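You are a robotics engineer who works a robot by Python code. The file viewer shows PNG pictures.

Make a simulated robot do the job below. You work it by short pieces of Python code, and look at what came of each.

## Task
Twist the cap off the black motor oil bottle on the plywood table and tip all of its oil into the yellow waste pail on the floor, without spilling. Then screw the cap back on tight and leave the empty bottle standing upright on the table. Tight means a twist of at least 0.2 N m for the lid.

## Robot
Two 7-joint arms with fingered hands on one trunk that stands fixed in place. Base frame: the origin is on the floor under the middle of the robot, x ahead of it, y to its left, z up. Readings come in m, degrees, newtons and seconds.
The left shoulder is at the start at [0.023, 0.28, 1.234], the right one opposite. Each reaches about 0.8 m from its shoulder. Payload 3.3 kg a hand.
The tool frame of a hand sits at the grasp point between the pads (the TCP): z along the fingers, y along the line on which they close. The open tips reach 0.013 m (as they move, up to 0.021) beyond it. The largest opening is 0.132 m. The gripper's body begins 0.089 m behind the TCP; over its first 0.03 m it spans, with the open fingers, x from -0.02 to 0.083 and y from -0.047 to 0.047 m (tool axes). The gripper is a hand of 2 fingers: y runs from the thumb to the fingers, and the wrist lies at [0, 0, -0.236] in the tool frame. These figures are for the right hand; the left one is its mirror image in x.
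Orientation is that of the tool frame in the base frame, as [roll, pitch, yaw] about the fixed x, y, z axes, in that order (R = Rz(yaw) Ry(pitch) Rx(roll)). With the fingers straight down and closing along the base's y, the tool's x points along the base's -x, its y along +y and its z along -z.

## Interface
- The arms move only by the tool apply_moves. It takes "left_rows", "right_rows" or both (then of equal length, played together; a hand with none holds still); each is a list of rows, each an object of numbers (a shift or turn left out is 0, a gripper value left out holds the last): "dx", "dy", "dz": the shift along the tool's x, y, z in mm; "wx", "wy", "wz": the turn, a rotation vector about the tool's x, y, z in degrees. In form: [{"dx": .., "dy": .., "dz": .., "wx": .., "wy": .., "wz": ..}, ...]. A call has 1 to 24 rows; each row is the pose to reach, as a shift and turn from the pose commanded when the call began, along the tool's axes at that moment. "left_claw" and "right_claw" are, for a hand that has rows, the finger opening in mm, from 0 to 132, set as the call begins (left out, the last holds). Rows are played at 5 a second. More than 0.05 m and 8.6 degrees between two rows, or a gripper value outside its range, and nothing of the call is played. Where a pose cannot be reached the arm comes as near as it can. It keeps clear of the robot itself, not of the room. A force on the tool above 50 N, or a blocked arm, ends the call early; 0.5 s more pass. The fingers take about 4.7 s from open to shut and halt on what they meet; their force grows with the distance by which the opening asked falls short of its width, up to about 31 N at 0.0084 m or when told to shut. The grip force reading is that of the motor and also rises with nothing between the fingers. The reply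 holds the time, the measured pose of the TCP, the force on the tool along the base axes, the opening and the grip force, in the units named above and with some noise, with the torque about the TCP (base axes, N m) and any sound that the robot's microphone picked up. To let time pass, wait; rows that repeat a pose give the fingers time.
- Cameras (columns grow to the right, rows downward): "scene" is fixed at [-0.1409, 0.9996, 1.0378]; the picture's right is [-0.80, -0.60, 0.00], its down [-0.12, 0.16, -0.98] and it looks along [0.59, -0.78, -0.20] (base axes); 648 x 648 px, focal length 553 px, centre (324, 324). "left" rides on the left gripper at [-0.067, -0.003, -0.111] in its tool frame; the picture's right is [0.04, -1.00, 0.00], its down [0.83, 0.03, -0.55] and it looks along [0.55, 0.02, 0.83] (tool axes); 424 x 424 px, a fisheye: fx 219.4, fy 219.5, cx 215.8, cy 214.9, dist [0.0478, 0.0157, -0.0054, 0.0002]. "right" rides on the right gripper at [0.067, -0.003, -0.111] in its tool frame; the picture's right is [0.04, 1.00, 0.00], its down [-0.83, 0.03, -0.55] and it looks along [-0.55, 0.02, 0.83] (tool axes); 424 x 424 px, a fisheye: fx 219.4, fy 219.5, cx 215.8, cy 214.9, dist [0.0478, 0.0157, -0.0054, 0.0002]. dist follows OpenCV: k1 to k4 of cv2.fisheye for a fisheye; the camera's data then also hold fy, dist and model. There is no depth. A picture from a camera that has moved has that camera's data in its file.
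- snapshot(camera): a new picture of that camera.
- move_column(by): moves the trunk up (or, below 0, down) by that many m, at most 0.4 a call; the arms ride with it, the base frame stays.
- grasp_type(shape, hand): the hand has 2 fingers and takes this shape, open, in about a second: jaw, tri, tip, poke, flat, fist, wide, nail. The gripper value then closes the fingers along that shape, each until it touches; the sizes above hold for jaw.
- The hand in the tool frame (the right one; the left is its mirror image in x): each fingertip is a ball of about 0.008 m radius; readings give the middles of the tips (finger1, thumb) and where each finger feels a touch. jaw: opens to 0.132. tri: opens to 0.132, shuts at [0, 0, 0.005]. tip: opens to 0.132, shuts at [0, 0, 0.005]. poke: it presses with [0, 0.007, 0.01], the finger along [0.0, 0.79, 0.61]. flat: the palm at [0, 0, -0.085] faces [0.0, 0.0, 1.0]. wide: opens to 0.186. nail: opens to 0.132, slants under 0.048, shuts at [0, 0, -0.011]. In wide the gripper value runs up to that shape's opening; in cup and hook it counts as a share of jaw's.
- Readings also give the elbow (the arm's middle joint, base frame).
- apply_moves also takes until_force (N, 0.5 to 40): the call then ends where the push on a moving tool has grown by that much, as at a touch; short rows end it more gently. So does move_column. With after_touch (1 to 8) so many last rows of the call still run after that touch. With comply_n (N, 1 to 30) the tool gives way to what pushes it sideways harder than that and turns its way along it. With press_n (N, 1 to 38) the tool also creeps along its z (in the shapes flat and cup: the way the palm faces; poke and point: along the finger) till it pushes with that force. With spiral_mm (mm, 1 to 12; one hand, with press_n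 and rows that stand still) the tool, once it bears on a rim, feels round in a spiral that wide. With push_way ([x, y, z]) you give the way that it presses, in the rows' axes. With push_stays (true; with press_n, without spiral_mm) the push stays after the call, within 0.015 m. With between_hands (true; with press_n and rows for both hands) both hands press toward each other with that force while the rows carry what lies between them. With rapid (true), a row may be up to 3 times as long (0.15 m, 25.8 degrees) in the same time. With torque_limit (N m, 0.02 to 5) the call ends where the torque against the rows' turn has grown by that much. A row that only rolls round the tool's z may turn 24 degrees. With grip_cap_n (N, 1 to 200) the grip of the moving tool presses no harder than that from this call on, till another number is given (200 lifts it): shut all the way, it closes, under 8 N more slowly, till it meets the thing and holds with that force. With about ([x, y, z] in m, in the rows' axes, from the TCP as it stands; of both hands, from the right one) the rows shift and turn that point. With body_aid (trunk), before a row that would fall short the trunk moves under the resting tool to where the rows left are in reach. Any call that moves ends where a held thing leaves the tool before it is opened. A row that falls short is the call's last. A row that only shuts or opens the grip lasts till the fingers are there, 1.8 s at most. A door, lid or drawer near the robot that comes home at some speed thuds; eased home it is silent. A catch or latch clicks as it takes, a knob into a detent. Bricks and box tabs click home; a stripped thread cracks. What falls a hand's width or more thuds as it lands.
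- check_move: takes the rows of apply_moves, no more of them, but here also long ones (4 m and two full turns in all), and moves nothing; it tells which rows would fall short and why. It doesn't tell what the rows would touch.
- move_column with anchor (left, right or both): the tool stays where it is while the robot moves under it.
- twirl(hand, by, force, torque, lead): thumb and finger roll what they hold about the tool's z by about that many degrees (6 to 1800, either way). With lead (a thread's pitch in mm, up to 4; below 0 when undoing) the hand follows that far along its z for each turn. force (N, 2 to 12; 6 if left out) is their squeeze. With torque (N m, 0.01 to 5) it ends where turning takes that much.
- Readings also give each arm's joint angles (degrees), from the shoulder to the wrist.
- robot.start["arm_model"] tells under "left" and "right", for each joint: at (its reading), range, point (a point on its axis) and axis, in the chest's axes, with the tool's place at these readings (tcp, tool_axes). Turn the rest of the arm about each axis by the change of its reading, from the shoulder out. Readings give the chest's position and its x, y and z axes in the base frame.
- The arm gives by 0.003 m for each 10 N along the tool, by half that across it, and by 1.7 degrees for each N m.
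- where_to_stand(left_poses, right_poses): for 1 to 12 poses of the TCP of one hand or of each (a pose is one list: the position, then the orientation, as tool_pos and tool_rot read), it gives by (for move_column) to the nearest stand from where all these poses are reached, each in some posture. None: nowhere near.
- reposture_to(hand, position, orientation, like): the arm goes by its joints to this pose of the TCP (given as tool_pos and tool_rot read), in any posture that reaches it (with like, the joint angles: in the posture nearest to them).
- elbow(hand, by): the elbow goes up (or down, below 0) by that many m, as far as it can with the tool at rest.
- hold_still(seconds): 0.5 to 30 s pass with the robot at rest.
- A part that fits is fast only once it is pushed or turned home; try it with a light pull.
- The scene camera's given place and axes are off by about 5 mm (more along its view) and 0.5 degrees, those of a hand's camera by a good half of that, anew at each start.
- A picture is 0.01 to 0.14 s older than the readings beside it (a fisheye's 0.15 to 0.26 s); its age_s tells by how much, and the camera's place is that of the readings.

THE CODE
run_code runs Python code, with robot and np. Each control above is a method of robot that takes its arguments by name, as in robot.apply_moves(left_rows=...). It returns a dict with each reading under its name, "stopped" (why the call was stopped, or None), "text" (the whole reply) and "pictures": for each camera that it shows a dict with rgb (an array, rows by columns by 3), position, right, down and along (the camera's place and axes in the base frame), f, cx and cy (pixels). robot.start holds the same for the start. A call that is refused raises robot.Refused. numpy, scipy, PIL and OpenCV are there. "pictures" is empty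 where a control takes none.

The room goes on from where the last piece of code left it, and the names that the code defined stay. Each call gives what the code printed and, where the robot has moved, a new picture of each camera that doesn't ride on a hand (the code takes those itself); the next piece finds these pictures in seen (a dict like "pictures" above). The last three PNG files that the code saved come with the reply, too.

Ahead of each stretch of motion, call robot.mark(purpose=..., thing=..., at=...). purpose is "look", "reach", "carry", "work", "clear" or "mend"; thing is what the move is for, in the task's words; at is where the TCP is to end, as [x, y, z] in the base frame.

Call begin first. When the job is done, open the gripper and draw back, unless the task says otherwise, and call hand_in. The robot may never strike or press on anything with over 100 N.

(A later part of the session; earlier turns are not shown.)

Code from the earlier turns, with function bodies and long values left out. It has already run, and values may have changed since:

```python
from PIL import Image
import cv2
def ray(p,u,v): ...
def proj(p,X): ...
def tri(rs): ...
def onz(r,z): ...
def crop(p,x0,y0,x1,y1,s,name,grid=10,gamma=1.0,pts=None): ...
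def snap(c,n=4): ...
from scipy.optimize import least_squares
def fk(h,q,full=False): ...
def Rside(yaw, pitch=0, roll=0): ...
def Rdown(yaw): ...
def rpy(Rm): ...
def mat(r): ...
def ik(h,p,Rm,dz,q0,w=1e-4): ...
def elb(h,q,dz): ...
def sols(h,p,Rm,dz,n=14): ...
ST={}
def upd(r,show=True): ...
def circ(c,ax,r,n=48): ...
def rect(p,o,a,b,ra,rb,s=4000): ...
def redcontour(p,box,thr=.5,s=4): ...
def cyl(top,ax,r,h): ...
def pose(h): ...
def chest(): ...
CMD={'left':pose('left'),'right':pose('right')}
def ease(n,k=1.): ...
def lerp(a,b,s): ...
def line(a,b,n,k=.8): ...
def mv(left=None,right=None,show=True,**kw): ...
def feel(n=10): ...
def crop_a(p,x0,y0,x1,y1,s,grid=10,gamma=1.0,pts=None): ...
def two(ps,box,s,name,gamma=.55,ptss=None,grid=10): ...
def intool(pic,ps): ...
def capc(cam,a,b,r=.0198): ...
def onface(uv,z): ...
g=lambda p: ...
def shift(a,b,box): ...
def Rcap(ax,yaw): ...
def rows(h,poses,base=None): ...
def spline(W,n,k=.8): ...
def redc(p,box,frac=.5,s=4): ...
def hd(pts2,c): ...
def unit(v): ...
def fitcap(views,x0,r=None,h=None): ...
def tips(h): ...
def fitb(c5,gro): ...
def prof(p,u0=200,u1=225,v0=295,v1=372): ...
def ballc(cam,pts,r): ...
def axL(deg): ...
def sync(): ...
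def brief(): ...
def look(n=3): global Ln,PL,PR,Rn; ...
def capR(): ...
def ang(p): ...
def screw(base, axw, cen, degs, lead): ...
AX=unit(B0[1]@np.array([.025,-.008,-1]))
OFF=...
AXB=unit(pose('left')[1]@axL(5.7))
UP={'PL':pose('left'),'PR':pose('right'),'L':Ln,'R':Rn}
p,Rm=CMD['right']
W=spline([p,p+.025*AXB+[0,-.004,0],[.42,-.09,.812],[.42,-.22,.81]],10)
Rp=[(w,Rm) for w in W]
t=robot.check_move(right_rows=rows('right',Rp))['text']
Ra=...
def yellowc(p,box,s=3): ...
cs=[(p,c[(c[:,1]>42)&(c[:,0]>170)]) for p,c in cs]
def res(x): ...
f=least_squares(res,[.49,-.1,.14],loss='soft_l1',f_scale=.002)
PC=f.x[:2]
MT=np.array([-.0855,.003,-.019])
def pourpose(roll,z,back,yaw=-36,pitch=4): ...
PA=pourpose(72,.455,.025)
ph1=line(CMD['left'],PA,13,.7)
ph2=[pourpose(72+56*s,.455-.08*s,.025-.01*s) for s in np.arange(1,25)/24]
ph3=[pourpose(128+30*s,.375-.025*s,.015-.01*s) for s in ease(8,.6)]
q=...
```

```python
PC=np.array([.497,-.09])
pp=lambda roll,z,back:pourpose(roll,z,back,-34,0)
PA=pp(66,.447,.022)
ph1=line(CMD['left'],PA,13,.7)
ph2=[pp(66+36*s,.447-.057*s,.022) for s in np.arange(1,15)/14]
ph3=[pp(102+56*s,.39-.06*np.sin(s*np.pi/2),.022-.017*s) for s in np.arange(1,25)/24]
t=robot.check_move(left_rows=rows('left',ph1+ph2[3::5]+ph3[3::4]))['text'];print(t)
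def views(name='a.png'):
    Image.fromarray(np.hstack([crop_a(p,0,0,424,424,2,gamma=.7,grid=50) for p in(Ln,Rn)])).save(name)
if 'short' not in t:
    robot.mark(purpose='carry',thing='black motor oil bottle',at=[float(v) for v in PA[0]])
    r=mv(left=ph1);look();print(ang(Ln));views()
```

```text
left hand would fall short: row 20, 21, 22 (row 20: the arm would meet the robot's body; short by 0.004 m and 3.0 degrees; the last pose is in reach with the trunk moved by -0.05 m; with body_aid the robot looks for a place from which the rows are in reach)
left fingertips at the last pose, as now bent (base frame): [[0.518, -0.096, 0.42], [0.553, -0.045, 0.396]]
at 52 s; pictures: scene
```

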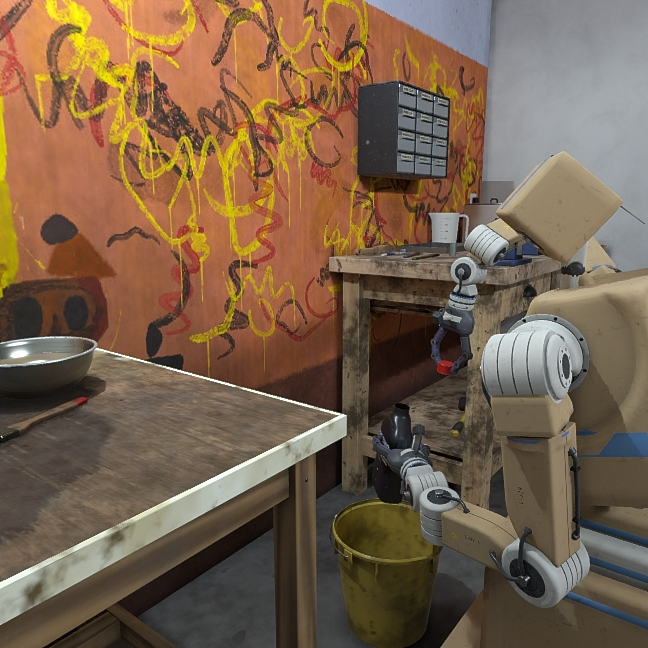

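```python
pp=lambda roll,z,back:pourpose(roll,z,back,-38,2)
PA=pp(66,.458,.022)
ph1=line(CMD['left'],PA,13,.7)
ph2=[pp(66+36*s,.458-.055*s,.022) for s in np.arange(1,15)/14]
ph3=[pp(102+56*s,.403-.055*np.sin(s*np.pi/2),.022-.012*s) for s in np.arange(1,25)/24]
t=robot.check_move(left_rows=rows('left',ph1+ph2[3::5]+ph3[3::4]))['text'];print(t)
if 'short' not in t:
    robot.mark(purpose='carry',thing='black motor oil bottle',at=[float(v) for v in PA[0]])
    r=mv(left=ph1);look();print(ang(Ln));views()
    print('mouth',PL[0]+PL[1]@MT)
```

```text
every row is in reach
left fingertips at the last pose, as now bent (base frame): [[0.523, -0.095, 0.438], [0.561, -0.047, 0.413]]
t: 55.6
left_tool_pos: [0.57, -0.0203, 0.4206]
left_tool_rot: [92.6, 24.2, 52.9]
left_wrist_force: [-0.4, -1.1, -1.8]
left_moment: [-0.12, 0.16, -0.03]
left_width: 0.0515
left_grasp_force: 31.3
left_shape: jaw
left_fingertips: [[0.0, 0.0352, 0.004], [0.0004, -0.0321, 0.0037]]
left_touch: [[0.0007, 0.0304, 0.0047], [0.0, -0.0272, 0.0038]]
left_joint angles: [31.6, -4.6, -29.2, 50.7, -9.6, 21.3, 24.0]
left_elbow: [0.178, 0.2421, 0.5644]
right_tool_pos: [0.4197, -0.2229, 0.6651]
right_tool_rot: [171.1, -4.7, 74.5]
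right_wrist_force: [-0.1, -0.3, -0.1]
right_moment: [0.01, 0.03, 0.03]
right_width: 0.0341
right_grasp_force: 30.7
right_shape: jaw
right_fingertips: [[-0.0001, 0.0236, 0.0047], [0.0002, -0.0238, 0.0039]]
right_touch: [[0.0002, 0.0186, 0.0052], [-0.0003, -0.0181, 0.0039]]
right_joint angles: [156.3, 29.0, -126.0, 123.2, -57.2, 21.8, -164.2]
right_elbow: [0.2553, -0.4013, 1.0298]
left joints allow a turn about the tool's z of: [300.0, -50.0]
trunk travel left (down, up): [-0.123, 0.638]
chest position: [0.0615, -0.0011, 0.8407]
chest axes: [[0.9614, 0.0002, -0.275], [0.0, 1.0, 0.0008], [0.275, -0.0008, 0.9614]]
[317.0, 327.6, 341.5, 347.0, 351.9]
mouth [ 0.5089 -0.0699  0.4592]
at 56 s; pictures: scene, a.png
```

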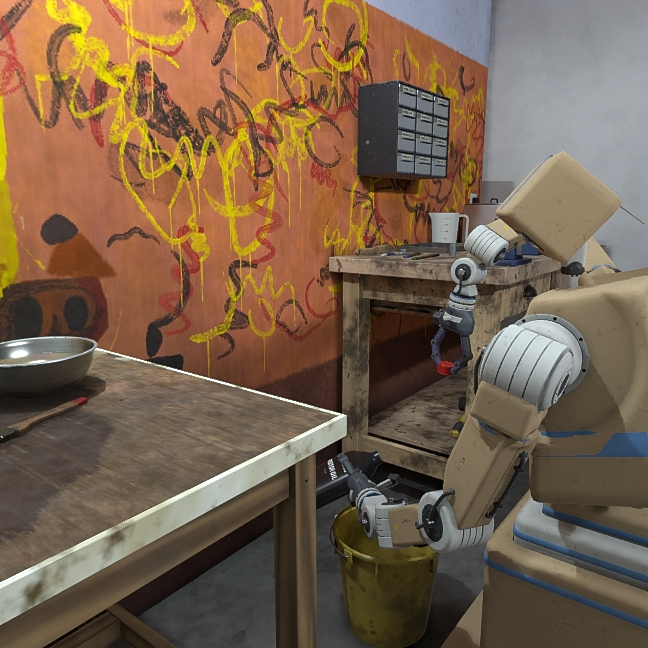

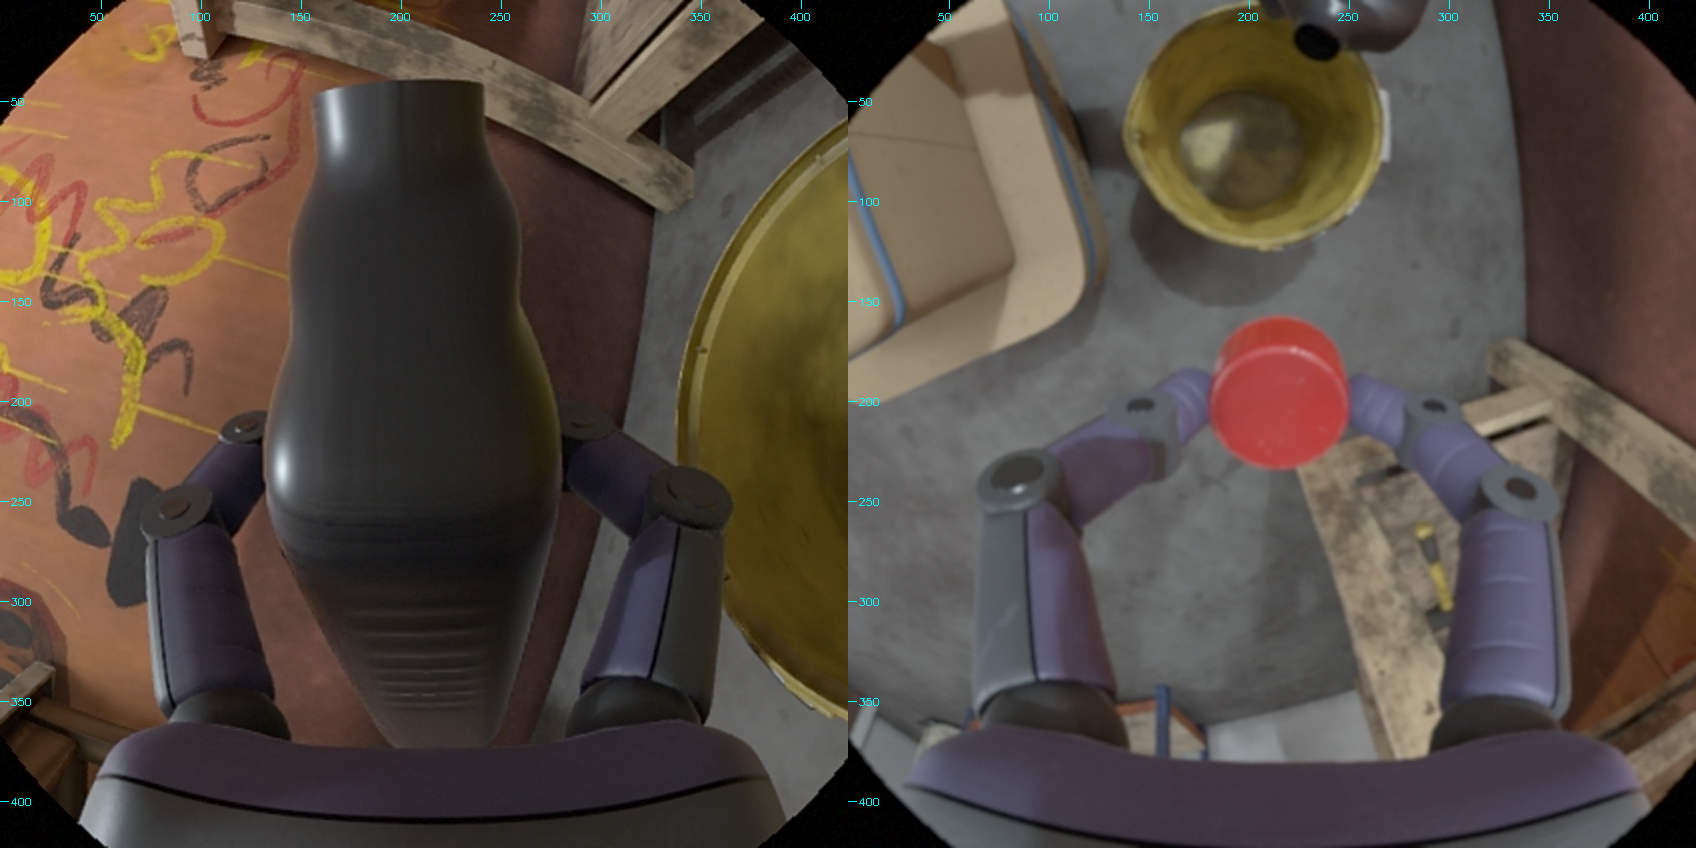

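```python
R_dry=Rn
robot.mark(purpose='work',thing='oil',at=[float(v) for v in ph3[-1][0]])
r=mv(left=ph2);look(1);print(ang(Ln));views()
print('mouth',PL[0]+PL[1]@MT)
```

```text
t: 58.7
left_tool_pos: [0.5759, -0.0185, 0.4165]
left_tool_rot: [92.2, -11.8, 51.3]
left_wrist_force: [-0.8, -0.5, -2.8]
left_moment: [-0.01, -0.01, 0.01]
left_width: 0.0515
left_grasp_force: 30.4
left_shape: jaw
left_fingertips: [[0.0, 0.0352, 0.004], [0.0004, -0.0321, 0.0037]]
left_touch: [[-0.0005, 0.0299, 0.0037], [0.0, -0.0265, 0.0043]]
left_joint angles: [35.4, -2.1, -40.9, 47.0, 1.2, 24.4, -0.2]
left_elbow: [0.1943, 0.2561, 0.5688]
right_tool_pos: [0.4197, -0.2228, 0.665]
right_tool_rot: [171.1, -4.7, 74.5]
right_wrist_force: [-0.2, -1.0, 0.3]
right_moment: [-0.03, -0.02, -0.01]
right_width: 0.0341
right_grasp_force: 30.8
right_shape: jaw
right_fingertips: [[-0.0001, 0.0236, 0.0047], [0.0002, -0.0238, 0.0039]]
right_touch: [[-0.0005, 0.019, 0.0049], [0.0005, -0.0185, 0.0043]]
right_joint angles: [156.3, 29.0, -126.0, 123.2, -57.2, 21.8, -164.2]
right_elbow: [0.2601, -0.3988, 1.0354]
left joints allow a turn about the tool's z of: [240.0, -100.0]
trunk travel left (down, up): [-0.123, 0.638]
chest position: [0.0615, -0.001, 0.8407]
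chest axes: [[0.9614, 0.0002, -0.275], [0.0, 1.0, 0.0008], [0.275, -0.0007, 0.9614]]
[309.7, 319.0, 340.9, 345.3, 350.1]
mouth [ 0.5084 -0.0726  0.4027]
at 59 s; pictures: scene, a.png
```

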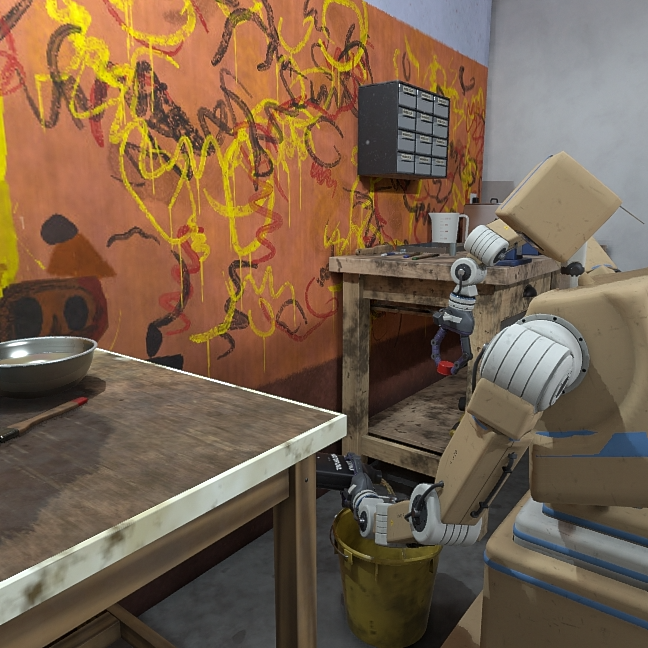

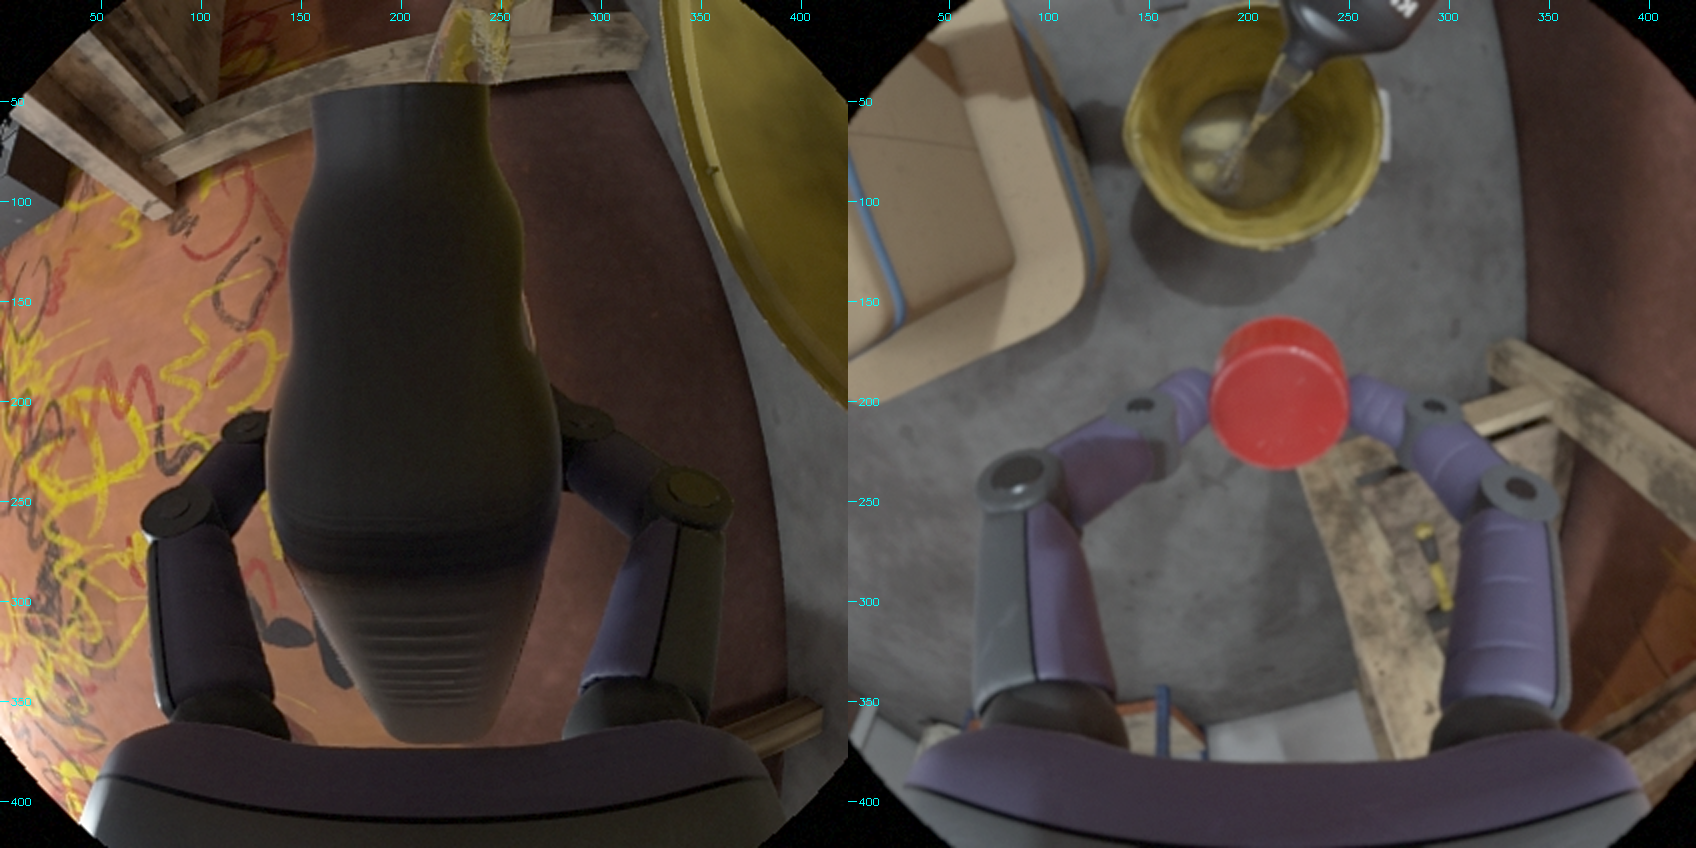

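```python
r=mv(left=ph3,show=False);brief();look(1);print(ST['t'],ang(Ln));views('a.png')
r=upd(robot.hold_still(seconds=4))
look(3);print(ang(Ln));views('b.png')
```

```text
left [0.5405, -0.0675, 0.4255] [95.4, -67.6, 47.1] F [-0.1, -0.1, 0.2] M [0.0, 0.0, 0.03] w 0.0515 31.3 j7 -42.9
right [0.4198, -0.2227, 0.6655] [171.1, -4.7, 74.5] F [0.0, -0.6, 0.4] M [0.0, 0.0, 0.04] w 0.0341 30.8 j7 -164.3
66.4 [309.4, 319.0, 346.0, 350.4, 355.5]
t: 72.0
left_tool_pos: [0.5405, -0.0676, 0.4254]
left_tool_rot: [95.4, -67.5, 47.1]
left_wrist_force: [0.0, 0.2, -0.1]
left_mean force: [0.17, -0.07, -0.68]
left_moment: [0.03, -0.01, 0.03]
left_width: 0.0515
left_grasp_force: 31.0
left_shape: jaw
left_fingertips: [[0.0, 0.0352, 0.004], [-0.0001, -0.0314, 0.0042]]
left_touch: [[-0.0006, 0.0307, 0.0042], [0.0003, -0.0258, 0.0038]]
left_joint angles: [35.4, -3.2, -61.8, 50.4, 22.4, 17.5, -42.9]
left_elbow: [0.185, 0.2384, 0.5686]
right_tool_pos: [0.4199, -0.2227, 0.6655]
right_tool_rot: [171.1, -4.7, 74.5]
right_wrist_force: [0.8, 0.3, 0.0]
right_mean force: [-0.18, -0.04, 0.01]
right_moment: [0.03, 0.02, 0.03]
right_width: 0.0341
right_grasp_force: 30.7
right_shape: jaw
right_fingertips: [[-0.0001, 0.0236, 0.0047], [0.0002, -0.0238, 0.0039]]
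right_touch: [[-0.0003, 0.0193, 0.005], [0.0005, -0.0193, 0.0039]]
right_joint angles: [156.3, 28.9, -126.0, 123.1, -57.3, 21.9, -164.3]
right_elbow: [0.2601, -0.3988, 1.0354]
trunk travel left (down, up): [-0.123, 0.638]
chest position: [0.0613, -0.0012, 0.8408]
chest axes: [[0.9615, 0.0003, -0.2747], [0.0, 1.0, 0.0009], [0.2747, -0.0009, 0.9615]]
[309.4, 319.0, 346.0, 350.4, 357.7]
at 72 s; pictures: scene, a.png, b.png
```

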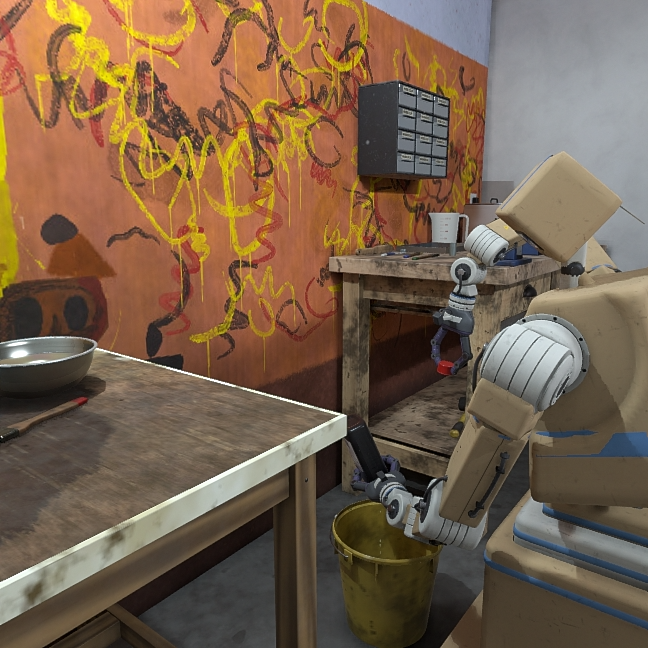

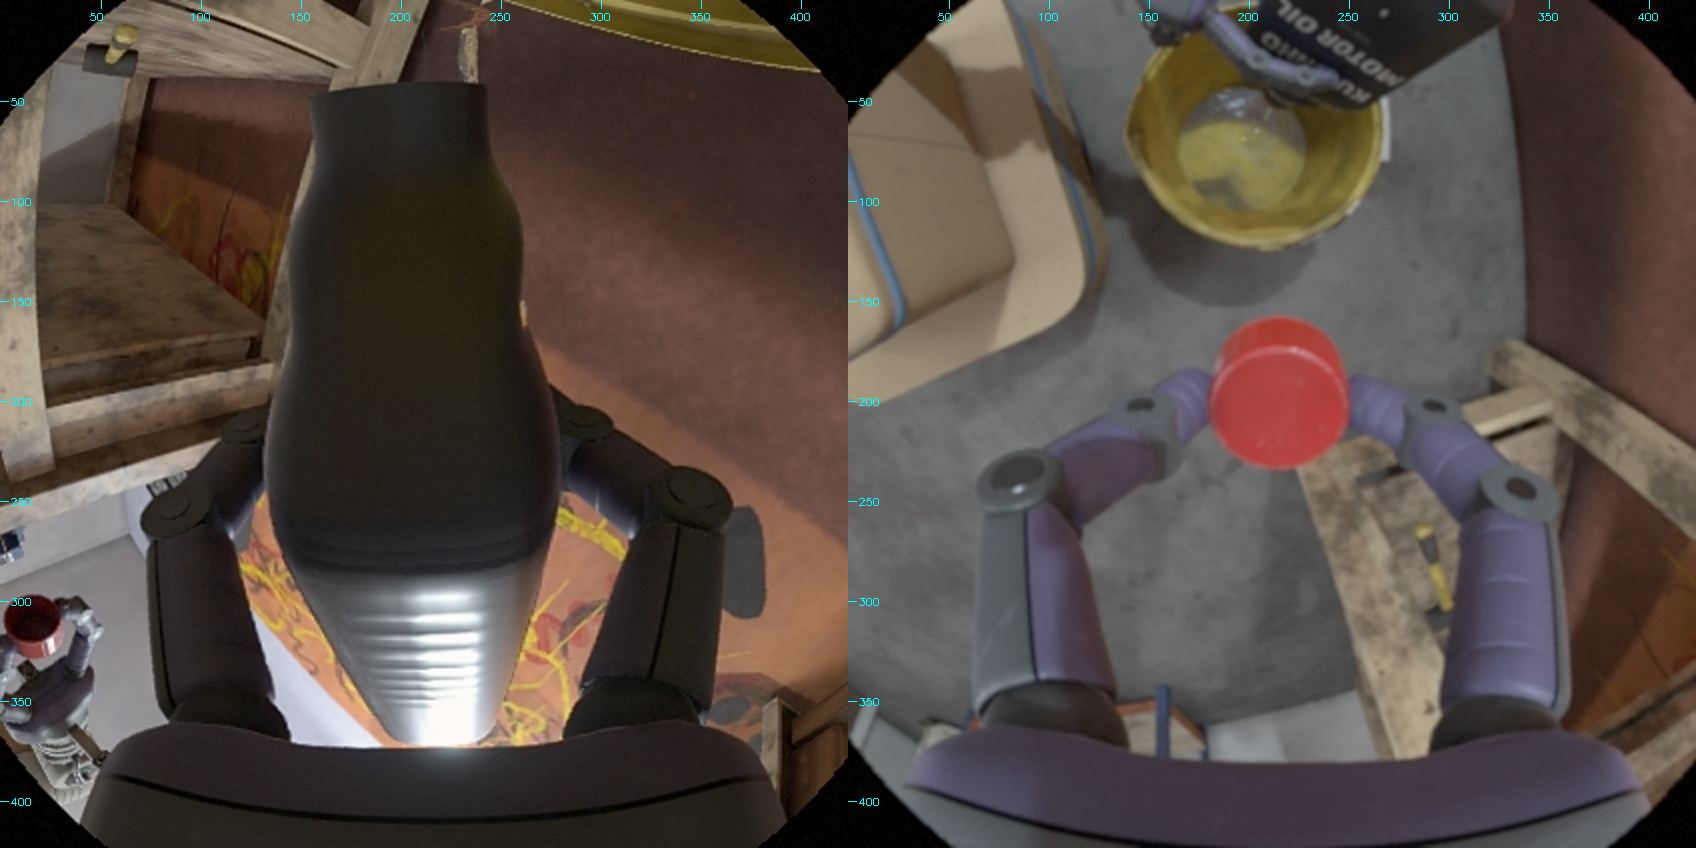

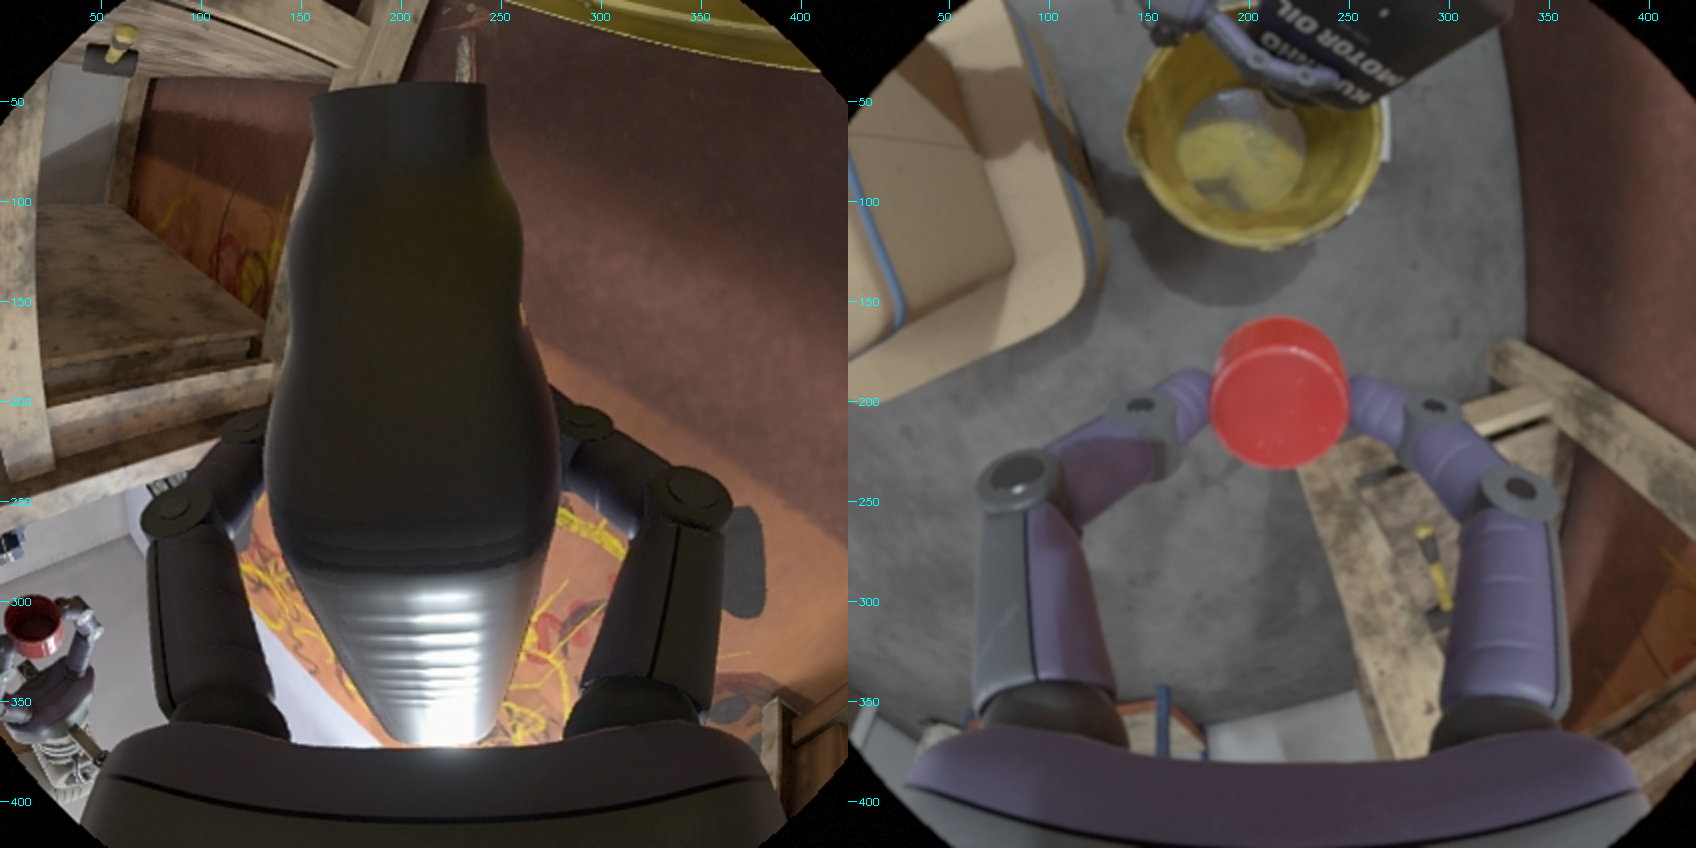

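```python
ims=[]
for d in(10,):
    r=upd(robot.hold_still(seconds=d),False);print(ST['t'],ST['left_mean force'])
    for i in range(4):
        ims.append(snap('left',1))
two(ims,(150,0,290,90),3,'a.png',gamma=.7)
Sn=snap('scene',1);crop(Sn,320,440,460,600,6,'b.png',gamma=.7)
```

```text
84.8 [0.0, 0.03, -0.62]
at 85 s; pictures: scene, a.png, b.png
```

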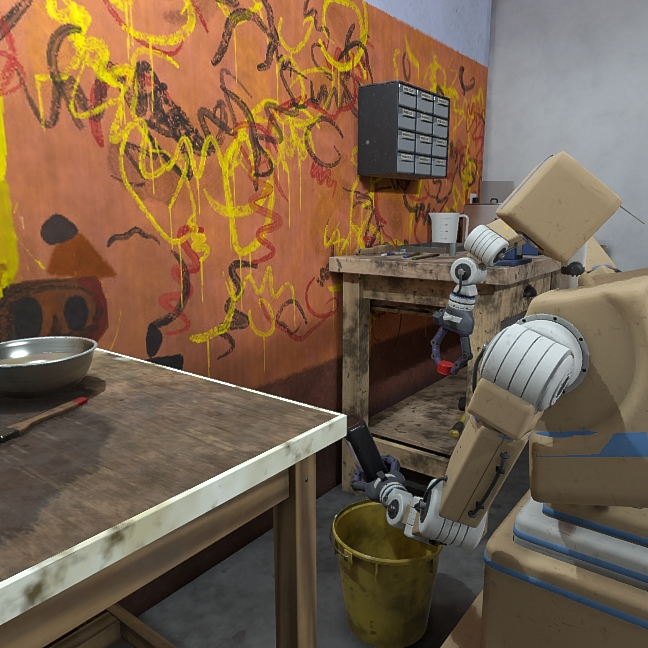

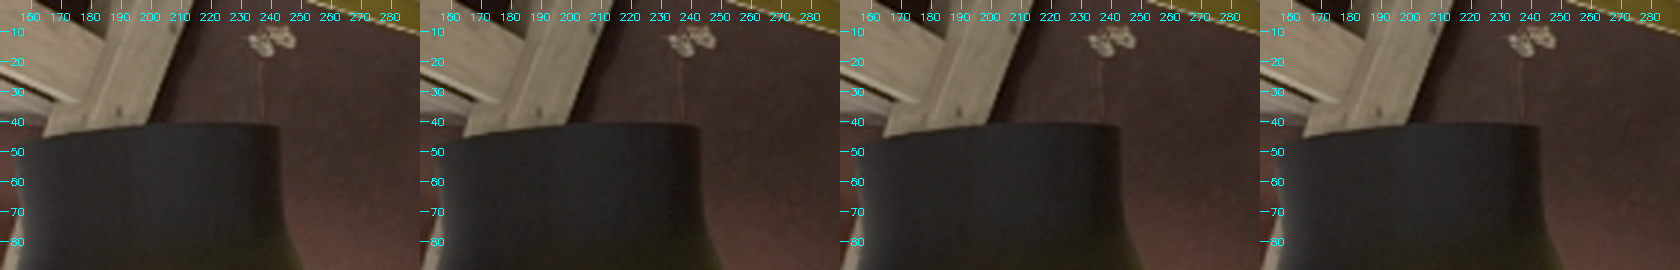

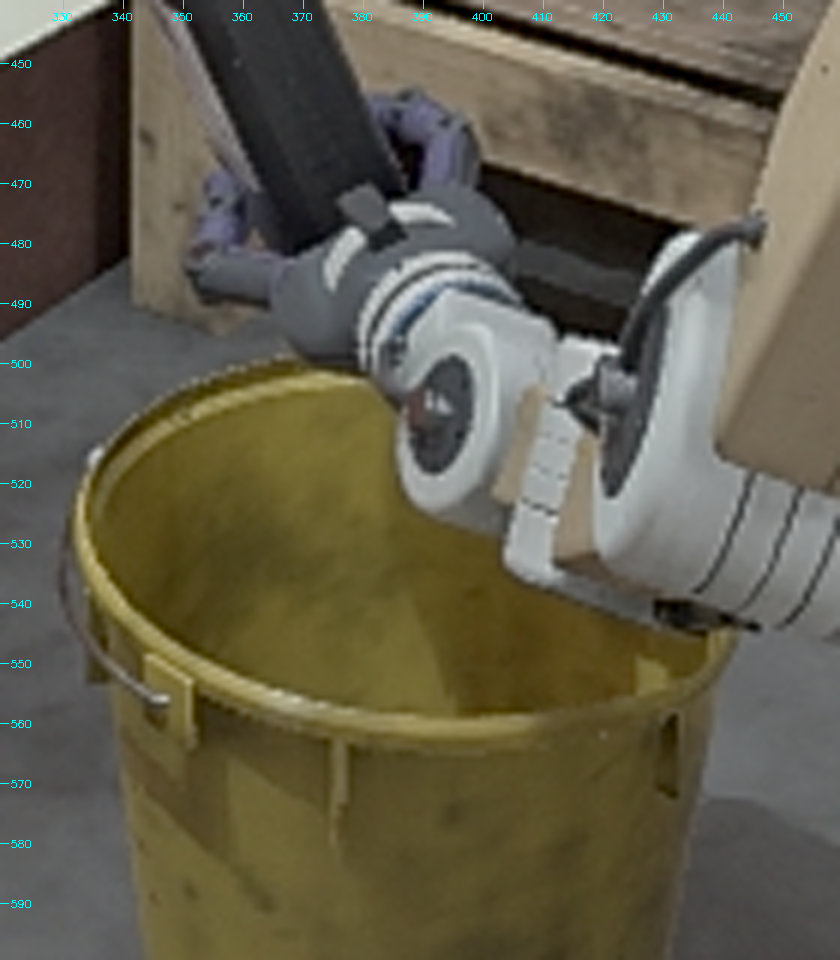

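```python
r=upd(robot.hold_still(seconds=15),False);print(ST['t'],ST['left_mean force'])
look(2);views('a.png')
```

```text
99.8 [-0.04, 0.04, -0.68]
at 100 s; pictures: scene, a.png
```

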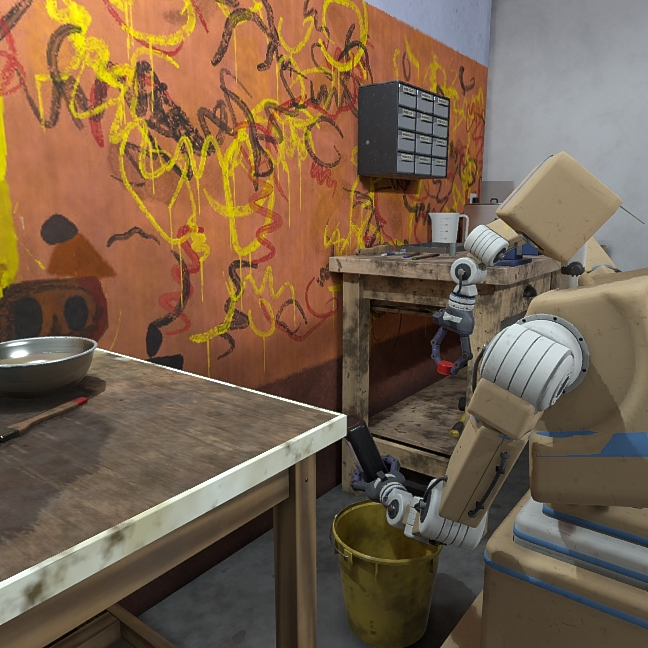

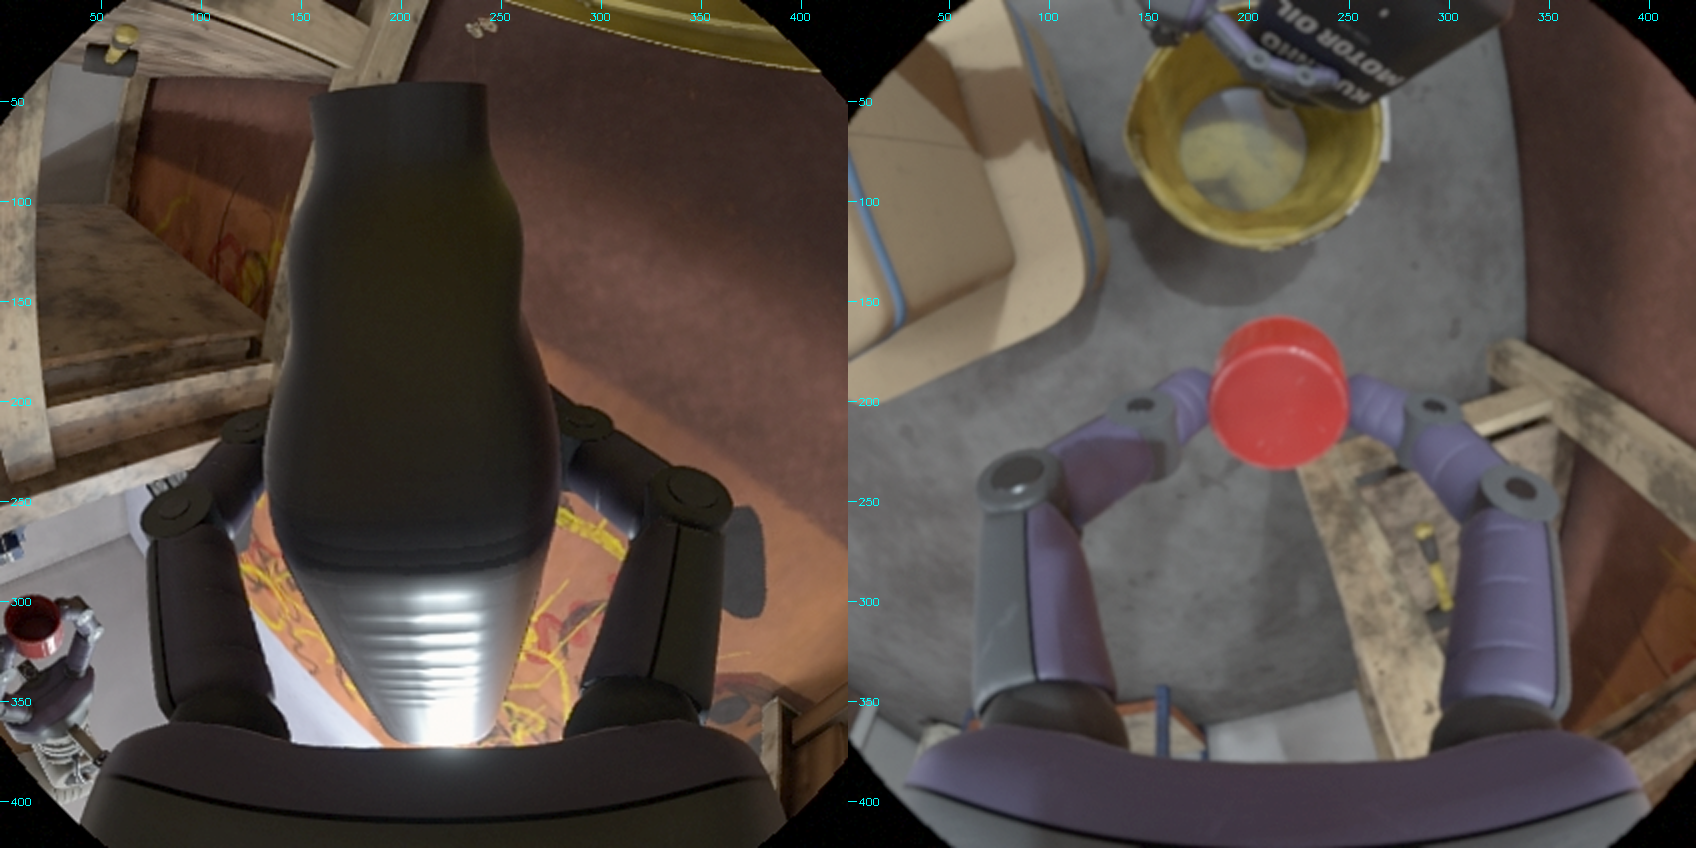

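```python
A_=CMD['left'];Lp=[]
for s in ease(22,.35):
    w=.5-.5*np.cos(np.pi*s**1.6)
    Lp.append((A_[0]+(np.array([.4485,-.0325,.53])-A_[0])*w,Rside(-38-7.5*w,2-2*w,158-150.2*s)))
t=robot.check_move(left_rows=rows('left',Lp))['text'];print(t)
if 'short' not in t:
    robot.mark(purpose='carry',thing='black motor oil bottle',at=[.447,-.032,.672])
    r=mv(left=Lp,show=False);brief();print(r['stopped'],ST['left_joint angles'])
    r=upd(robot.move_column(by=.143));sync()
    look();print(capR(),ang(Ln));views()
```

```text
every row is in reach
left fingertips at the last pose, as now bent (base frame): [[0.475, -0.01, 0.534], [0.428, -0.056, 0.525]]
left [0.4469, -0.0323, 0.5304] [91.5, 82.5, 45.9] F [0.6, 0.3, -0.4] M [0.03, -0.02, -0.01] w 0.0515 31.3 j7 78.6
right [0.4198, -0.2225, 0.6656] [171.1, -4.7, 74.5] F [0.4, 0.3, -0.1] M [0.02, 0.02, 0.01] w 0.0341 31.5 j7 -164.4
None [4.6, -1.2, -22.4, 102.6, -23.8, -4.7, 78.6]
t: 106.9
left_tool_pos: [0.4472, -0.0314, 0.6724]
left_tool_rot: [92.4, 82.4, 46.8]
left_wrist_force: [0.2, 0.3, -1.1]
left_moment: [0.03, 0.04, -0.01]
left_width: 0.0515
left_grasp_force: 30.9
left_shape: jaw
left_fingertips: [[0.0, 0.0352, 0.004], [-0.0001, -0.0314, 0.0042]]
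left_touch: [[0.0006, 0.031, 0.0039], [0.0, -0.0265, 0.0038]]
left_joint angles: [1.4, -2.9, -19.9, 96.9, -26.0, -4.1, 78.9]
left_elbow: [0.0408, 0.2536, 0.6893]
right_tool_pos: [0.4195, -0.2217, 0.8085]
right_tool_rot: [170.8, -4.8, 74.5]
right_wrist_force: [0.4, 0.8, -0.5]
right_moment: [0.04, 0.02, -0.02]
right_width: 0.0341
right_grasp_force: 31.0
right_shape: jaw
right_fingertips: [[-0.0001, 0.0236, 0.0047], [0.0002, -0.0238, 0.0039]]
right_touch: [[-0.0006, 0.0193, 0.0052], [0.0004, -0.0194, 0.0037]]
right_joint angles: [136.7, 31.0, -114.1, 114.7, -69.9, 18.9, -171.8]
right_elbow: [0.2623, -0.4086, 1.1392]
trunk travel left (down, up): [-0.266, 0.495]
chest position: [0.0307, -0.0001, 0.984]
chest axes: [[0.9908, 0.0001, -0.1353], [0.0, 1.0, 0.0008], [0.1353, -0.0008, 0.9908]]
(array([ 0.0035,  0.0006, -0.0068, -0.0455,  0.0038]), np.float64(0.5314353529480167)) [310.5, 319.3, 340.9, 345.2, 350.0]
at 107 s; pictures: scene, a.png
```

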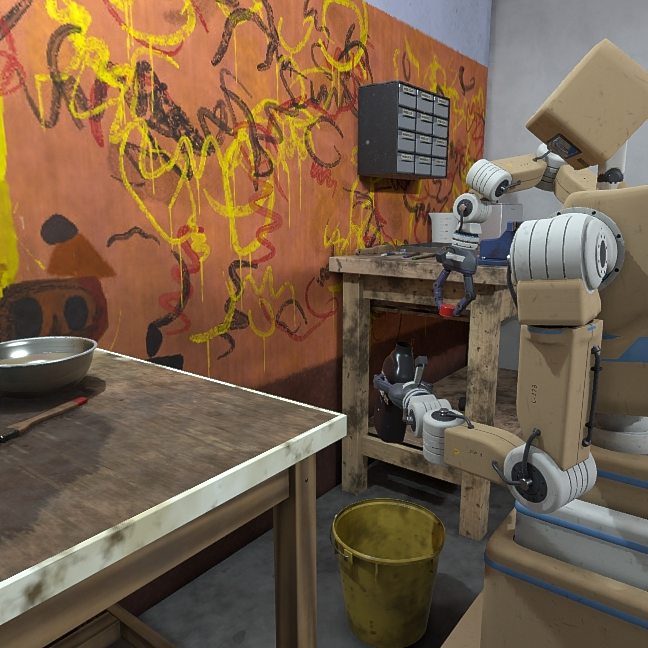

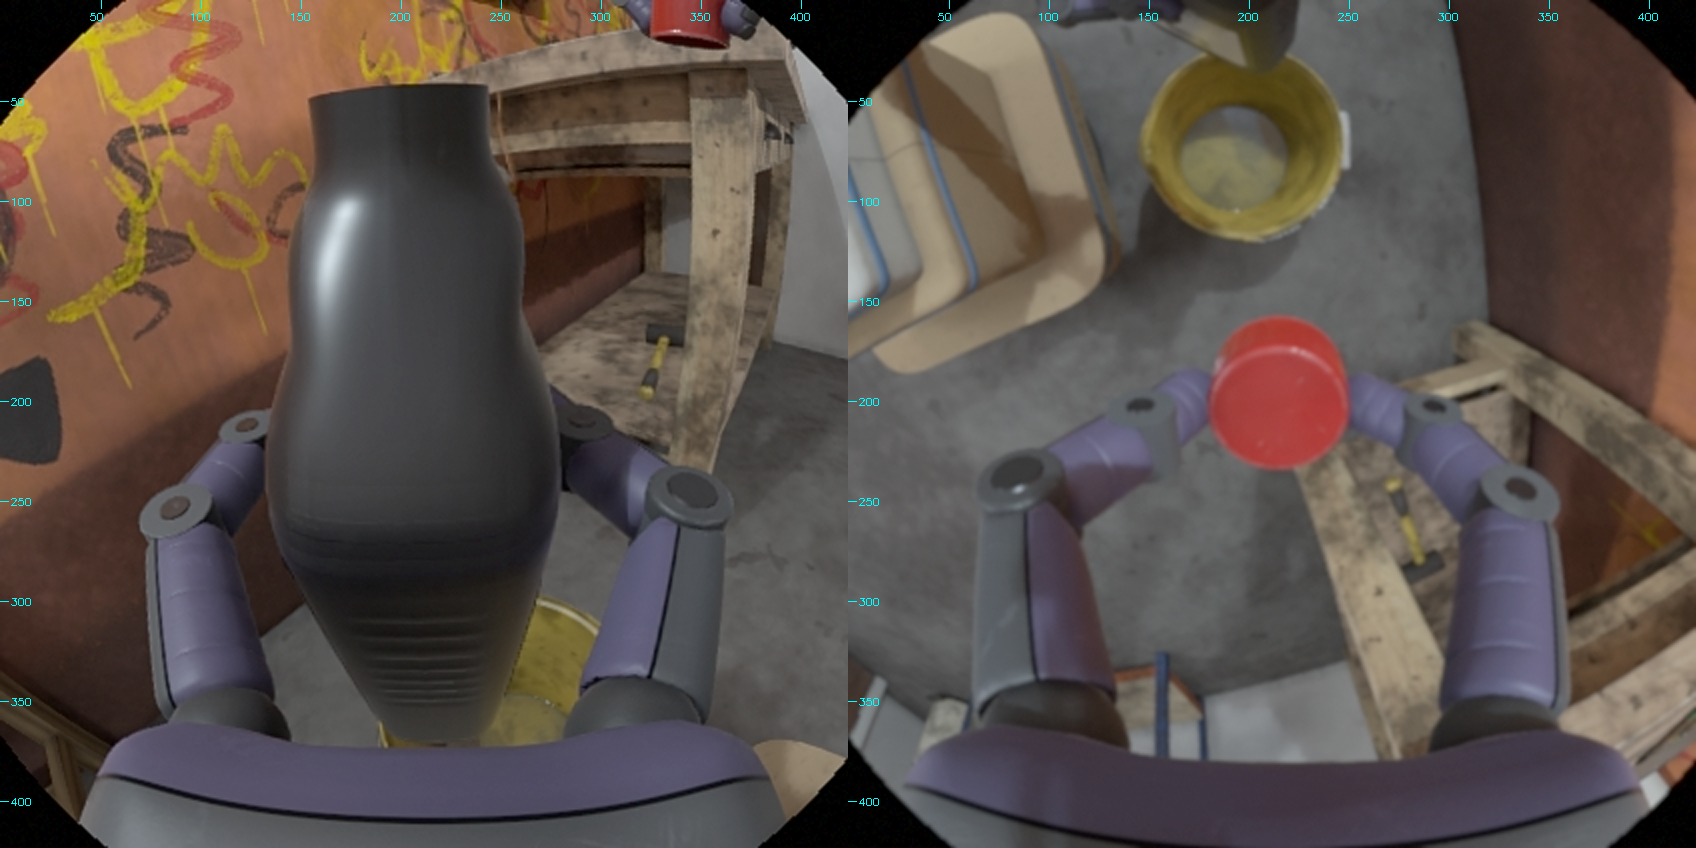

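```python
def rel(PLo,PRo):
    p,Rm=pose('left'); Q=Rm@PLo[1].T
    return p+Q@(PRo[0]-PLo[0]),Q@PRo[1]
AXB=unit(pose('left')[1]@axL(5.6))
pt,Rt=rel(UP['PL'],UP['PR']);pt=pt+.005*AXB
p,Rm=CMD['right']
W=spline([p,[.421,-.10,.806],pt+.012*AXB+[0,-.010,0],pt],11,1)
Rp=[(w,lerp((p,Rm),(pt,Rt),s)[1]) for w,s in zip(W,ease(11))]
t=robot.check_move(right_rows=rows('right',Rp))['text'];print(t,W)
if 'short' not in t:
    robot.mark(purpose='carry',thing='cap',at=[float(v) for v in pt-.011*AXB])
    r=mv(right=Rp);print(pt,rpy(Rt))
    look();print(capR(),ang(Ln))
    two([UP['L'],Ln],(125,0,285,110),5,'a.png');two([UP['R'],Rn],(135,70,295,250),5,'b.png',gamma=.7)
```

```text
every row is in reach
right fingertips at the last pose, as now bent (base frame): [[0.449, -0.036, 0.777], [0.403, -0.023, 0.77]] [[ 0.4196 -0.2178  0.8085]
 [ 0.4198 -0.2064  0.8085]
 [ 0.42   -0.1883  0.8084]
 [ 0.4204 -0.1648  0.8081]
 [ 0.4207 -0.1375  0.8075]
 [ 0.421  -0.1082  0.8064]
 [ 0.4211 -0.0794  0.8044]
 [ 0.4218 -0.0557  0.7989]
 [ 0.4232 -0.0404  0.7896]
 [ 0.4246 -0.0325  0.781 ]
 [ 0.4251 -0.03    0.7778]]
t: 109.6
left_tool_pos: [0.448, -0.0313, 0.6699]
left_tool_rot: [93.4, 82.7, 47.7]
left_wrist_force: [2.4, 1.1, -5.9]
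left_moment: [-0.19, 0.13, -0.04]
left_width: 0.051
left_grasp_force: 30.8
left_shape: jaw
left_fingertips: [[0.0003, 0.0351, 0.0049], [-0.0001, -0.0314, 0.0042]]
left_touch: [[0.0, 0.0312, 0.0046], [0.0001, -0.026, 0.0043]]
left_joint angles: [1.5, -2.8, -19.8, 96.8, -26.1, -4.2, 79.2]
left_elbow: [0.0408, 0.2536, 0.6893]
right_tool_pos: [0.4252, -0.0276, 0.7804]
right_tool_rot: [171.4, -4.9, 74.5]
right_wrist_force: [-2.2, -0.8, 5.0]
right_moment: [0.02, 0.07, 0.01]
right_width: 0.0342
right_grasp_force: 31.2
right_shape: jaw
right_fingertips: [[-0.0001, 0.0236, 0.0047], [0.0002, -0.0238, 0.0039]]
right_touch: [[-0.0001, 0.019, 0.0055], [-0.0009, -0.0198, 0.0043]]
right_joint angles: [128.1, -4.3, -108.5, 89.2, -67.6, 20.8, -159.2]
right_elbow: [0.301, -0.2312, 1.1219]
right joints allow a turn about the tool's z of: [330.0, -30.0]
trunk travel left (down, up): [-0.266, 0.495]
chest position: [0.0306, 0.0004, 0.9842]
chest axes: [[0.9908, 0.0, -0.1353], [0.0, 1.0, -0.0004], [0.1353, 0.0004, 0.9908]]
[ 0.4251 -0.03    0.7778] [np.float64(171.1703348900208), np.float64(-5.037253666521805), np.float64(74.49911771160336)]
(array([ 0.0038,  0.0005, -0.0082, -0.0731,  0.0126]), np.float64(0.5642847679477843)) [315.7, 322.9, 343.3, 346.9, 362.7]
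at 110 s; pictures: scene, a.png, b.png
```

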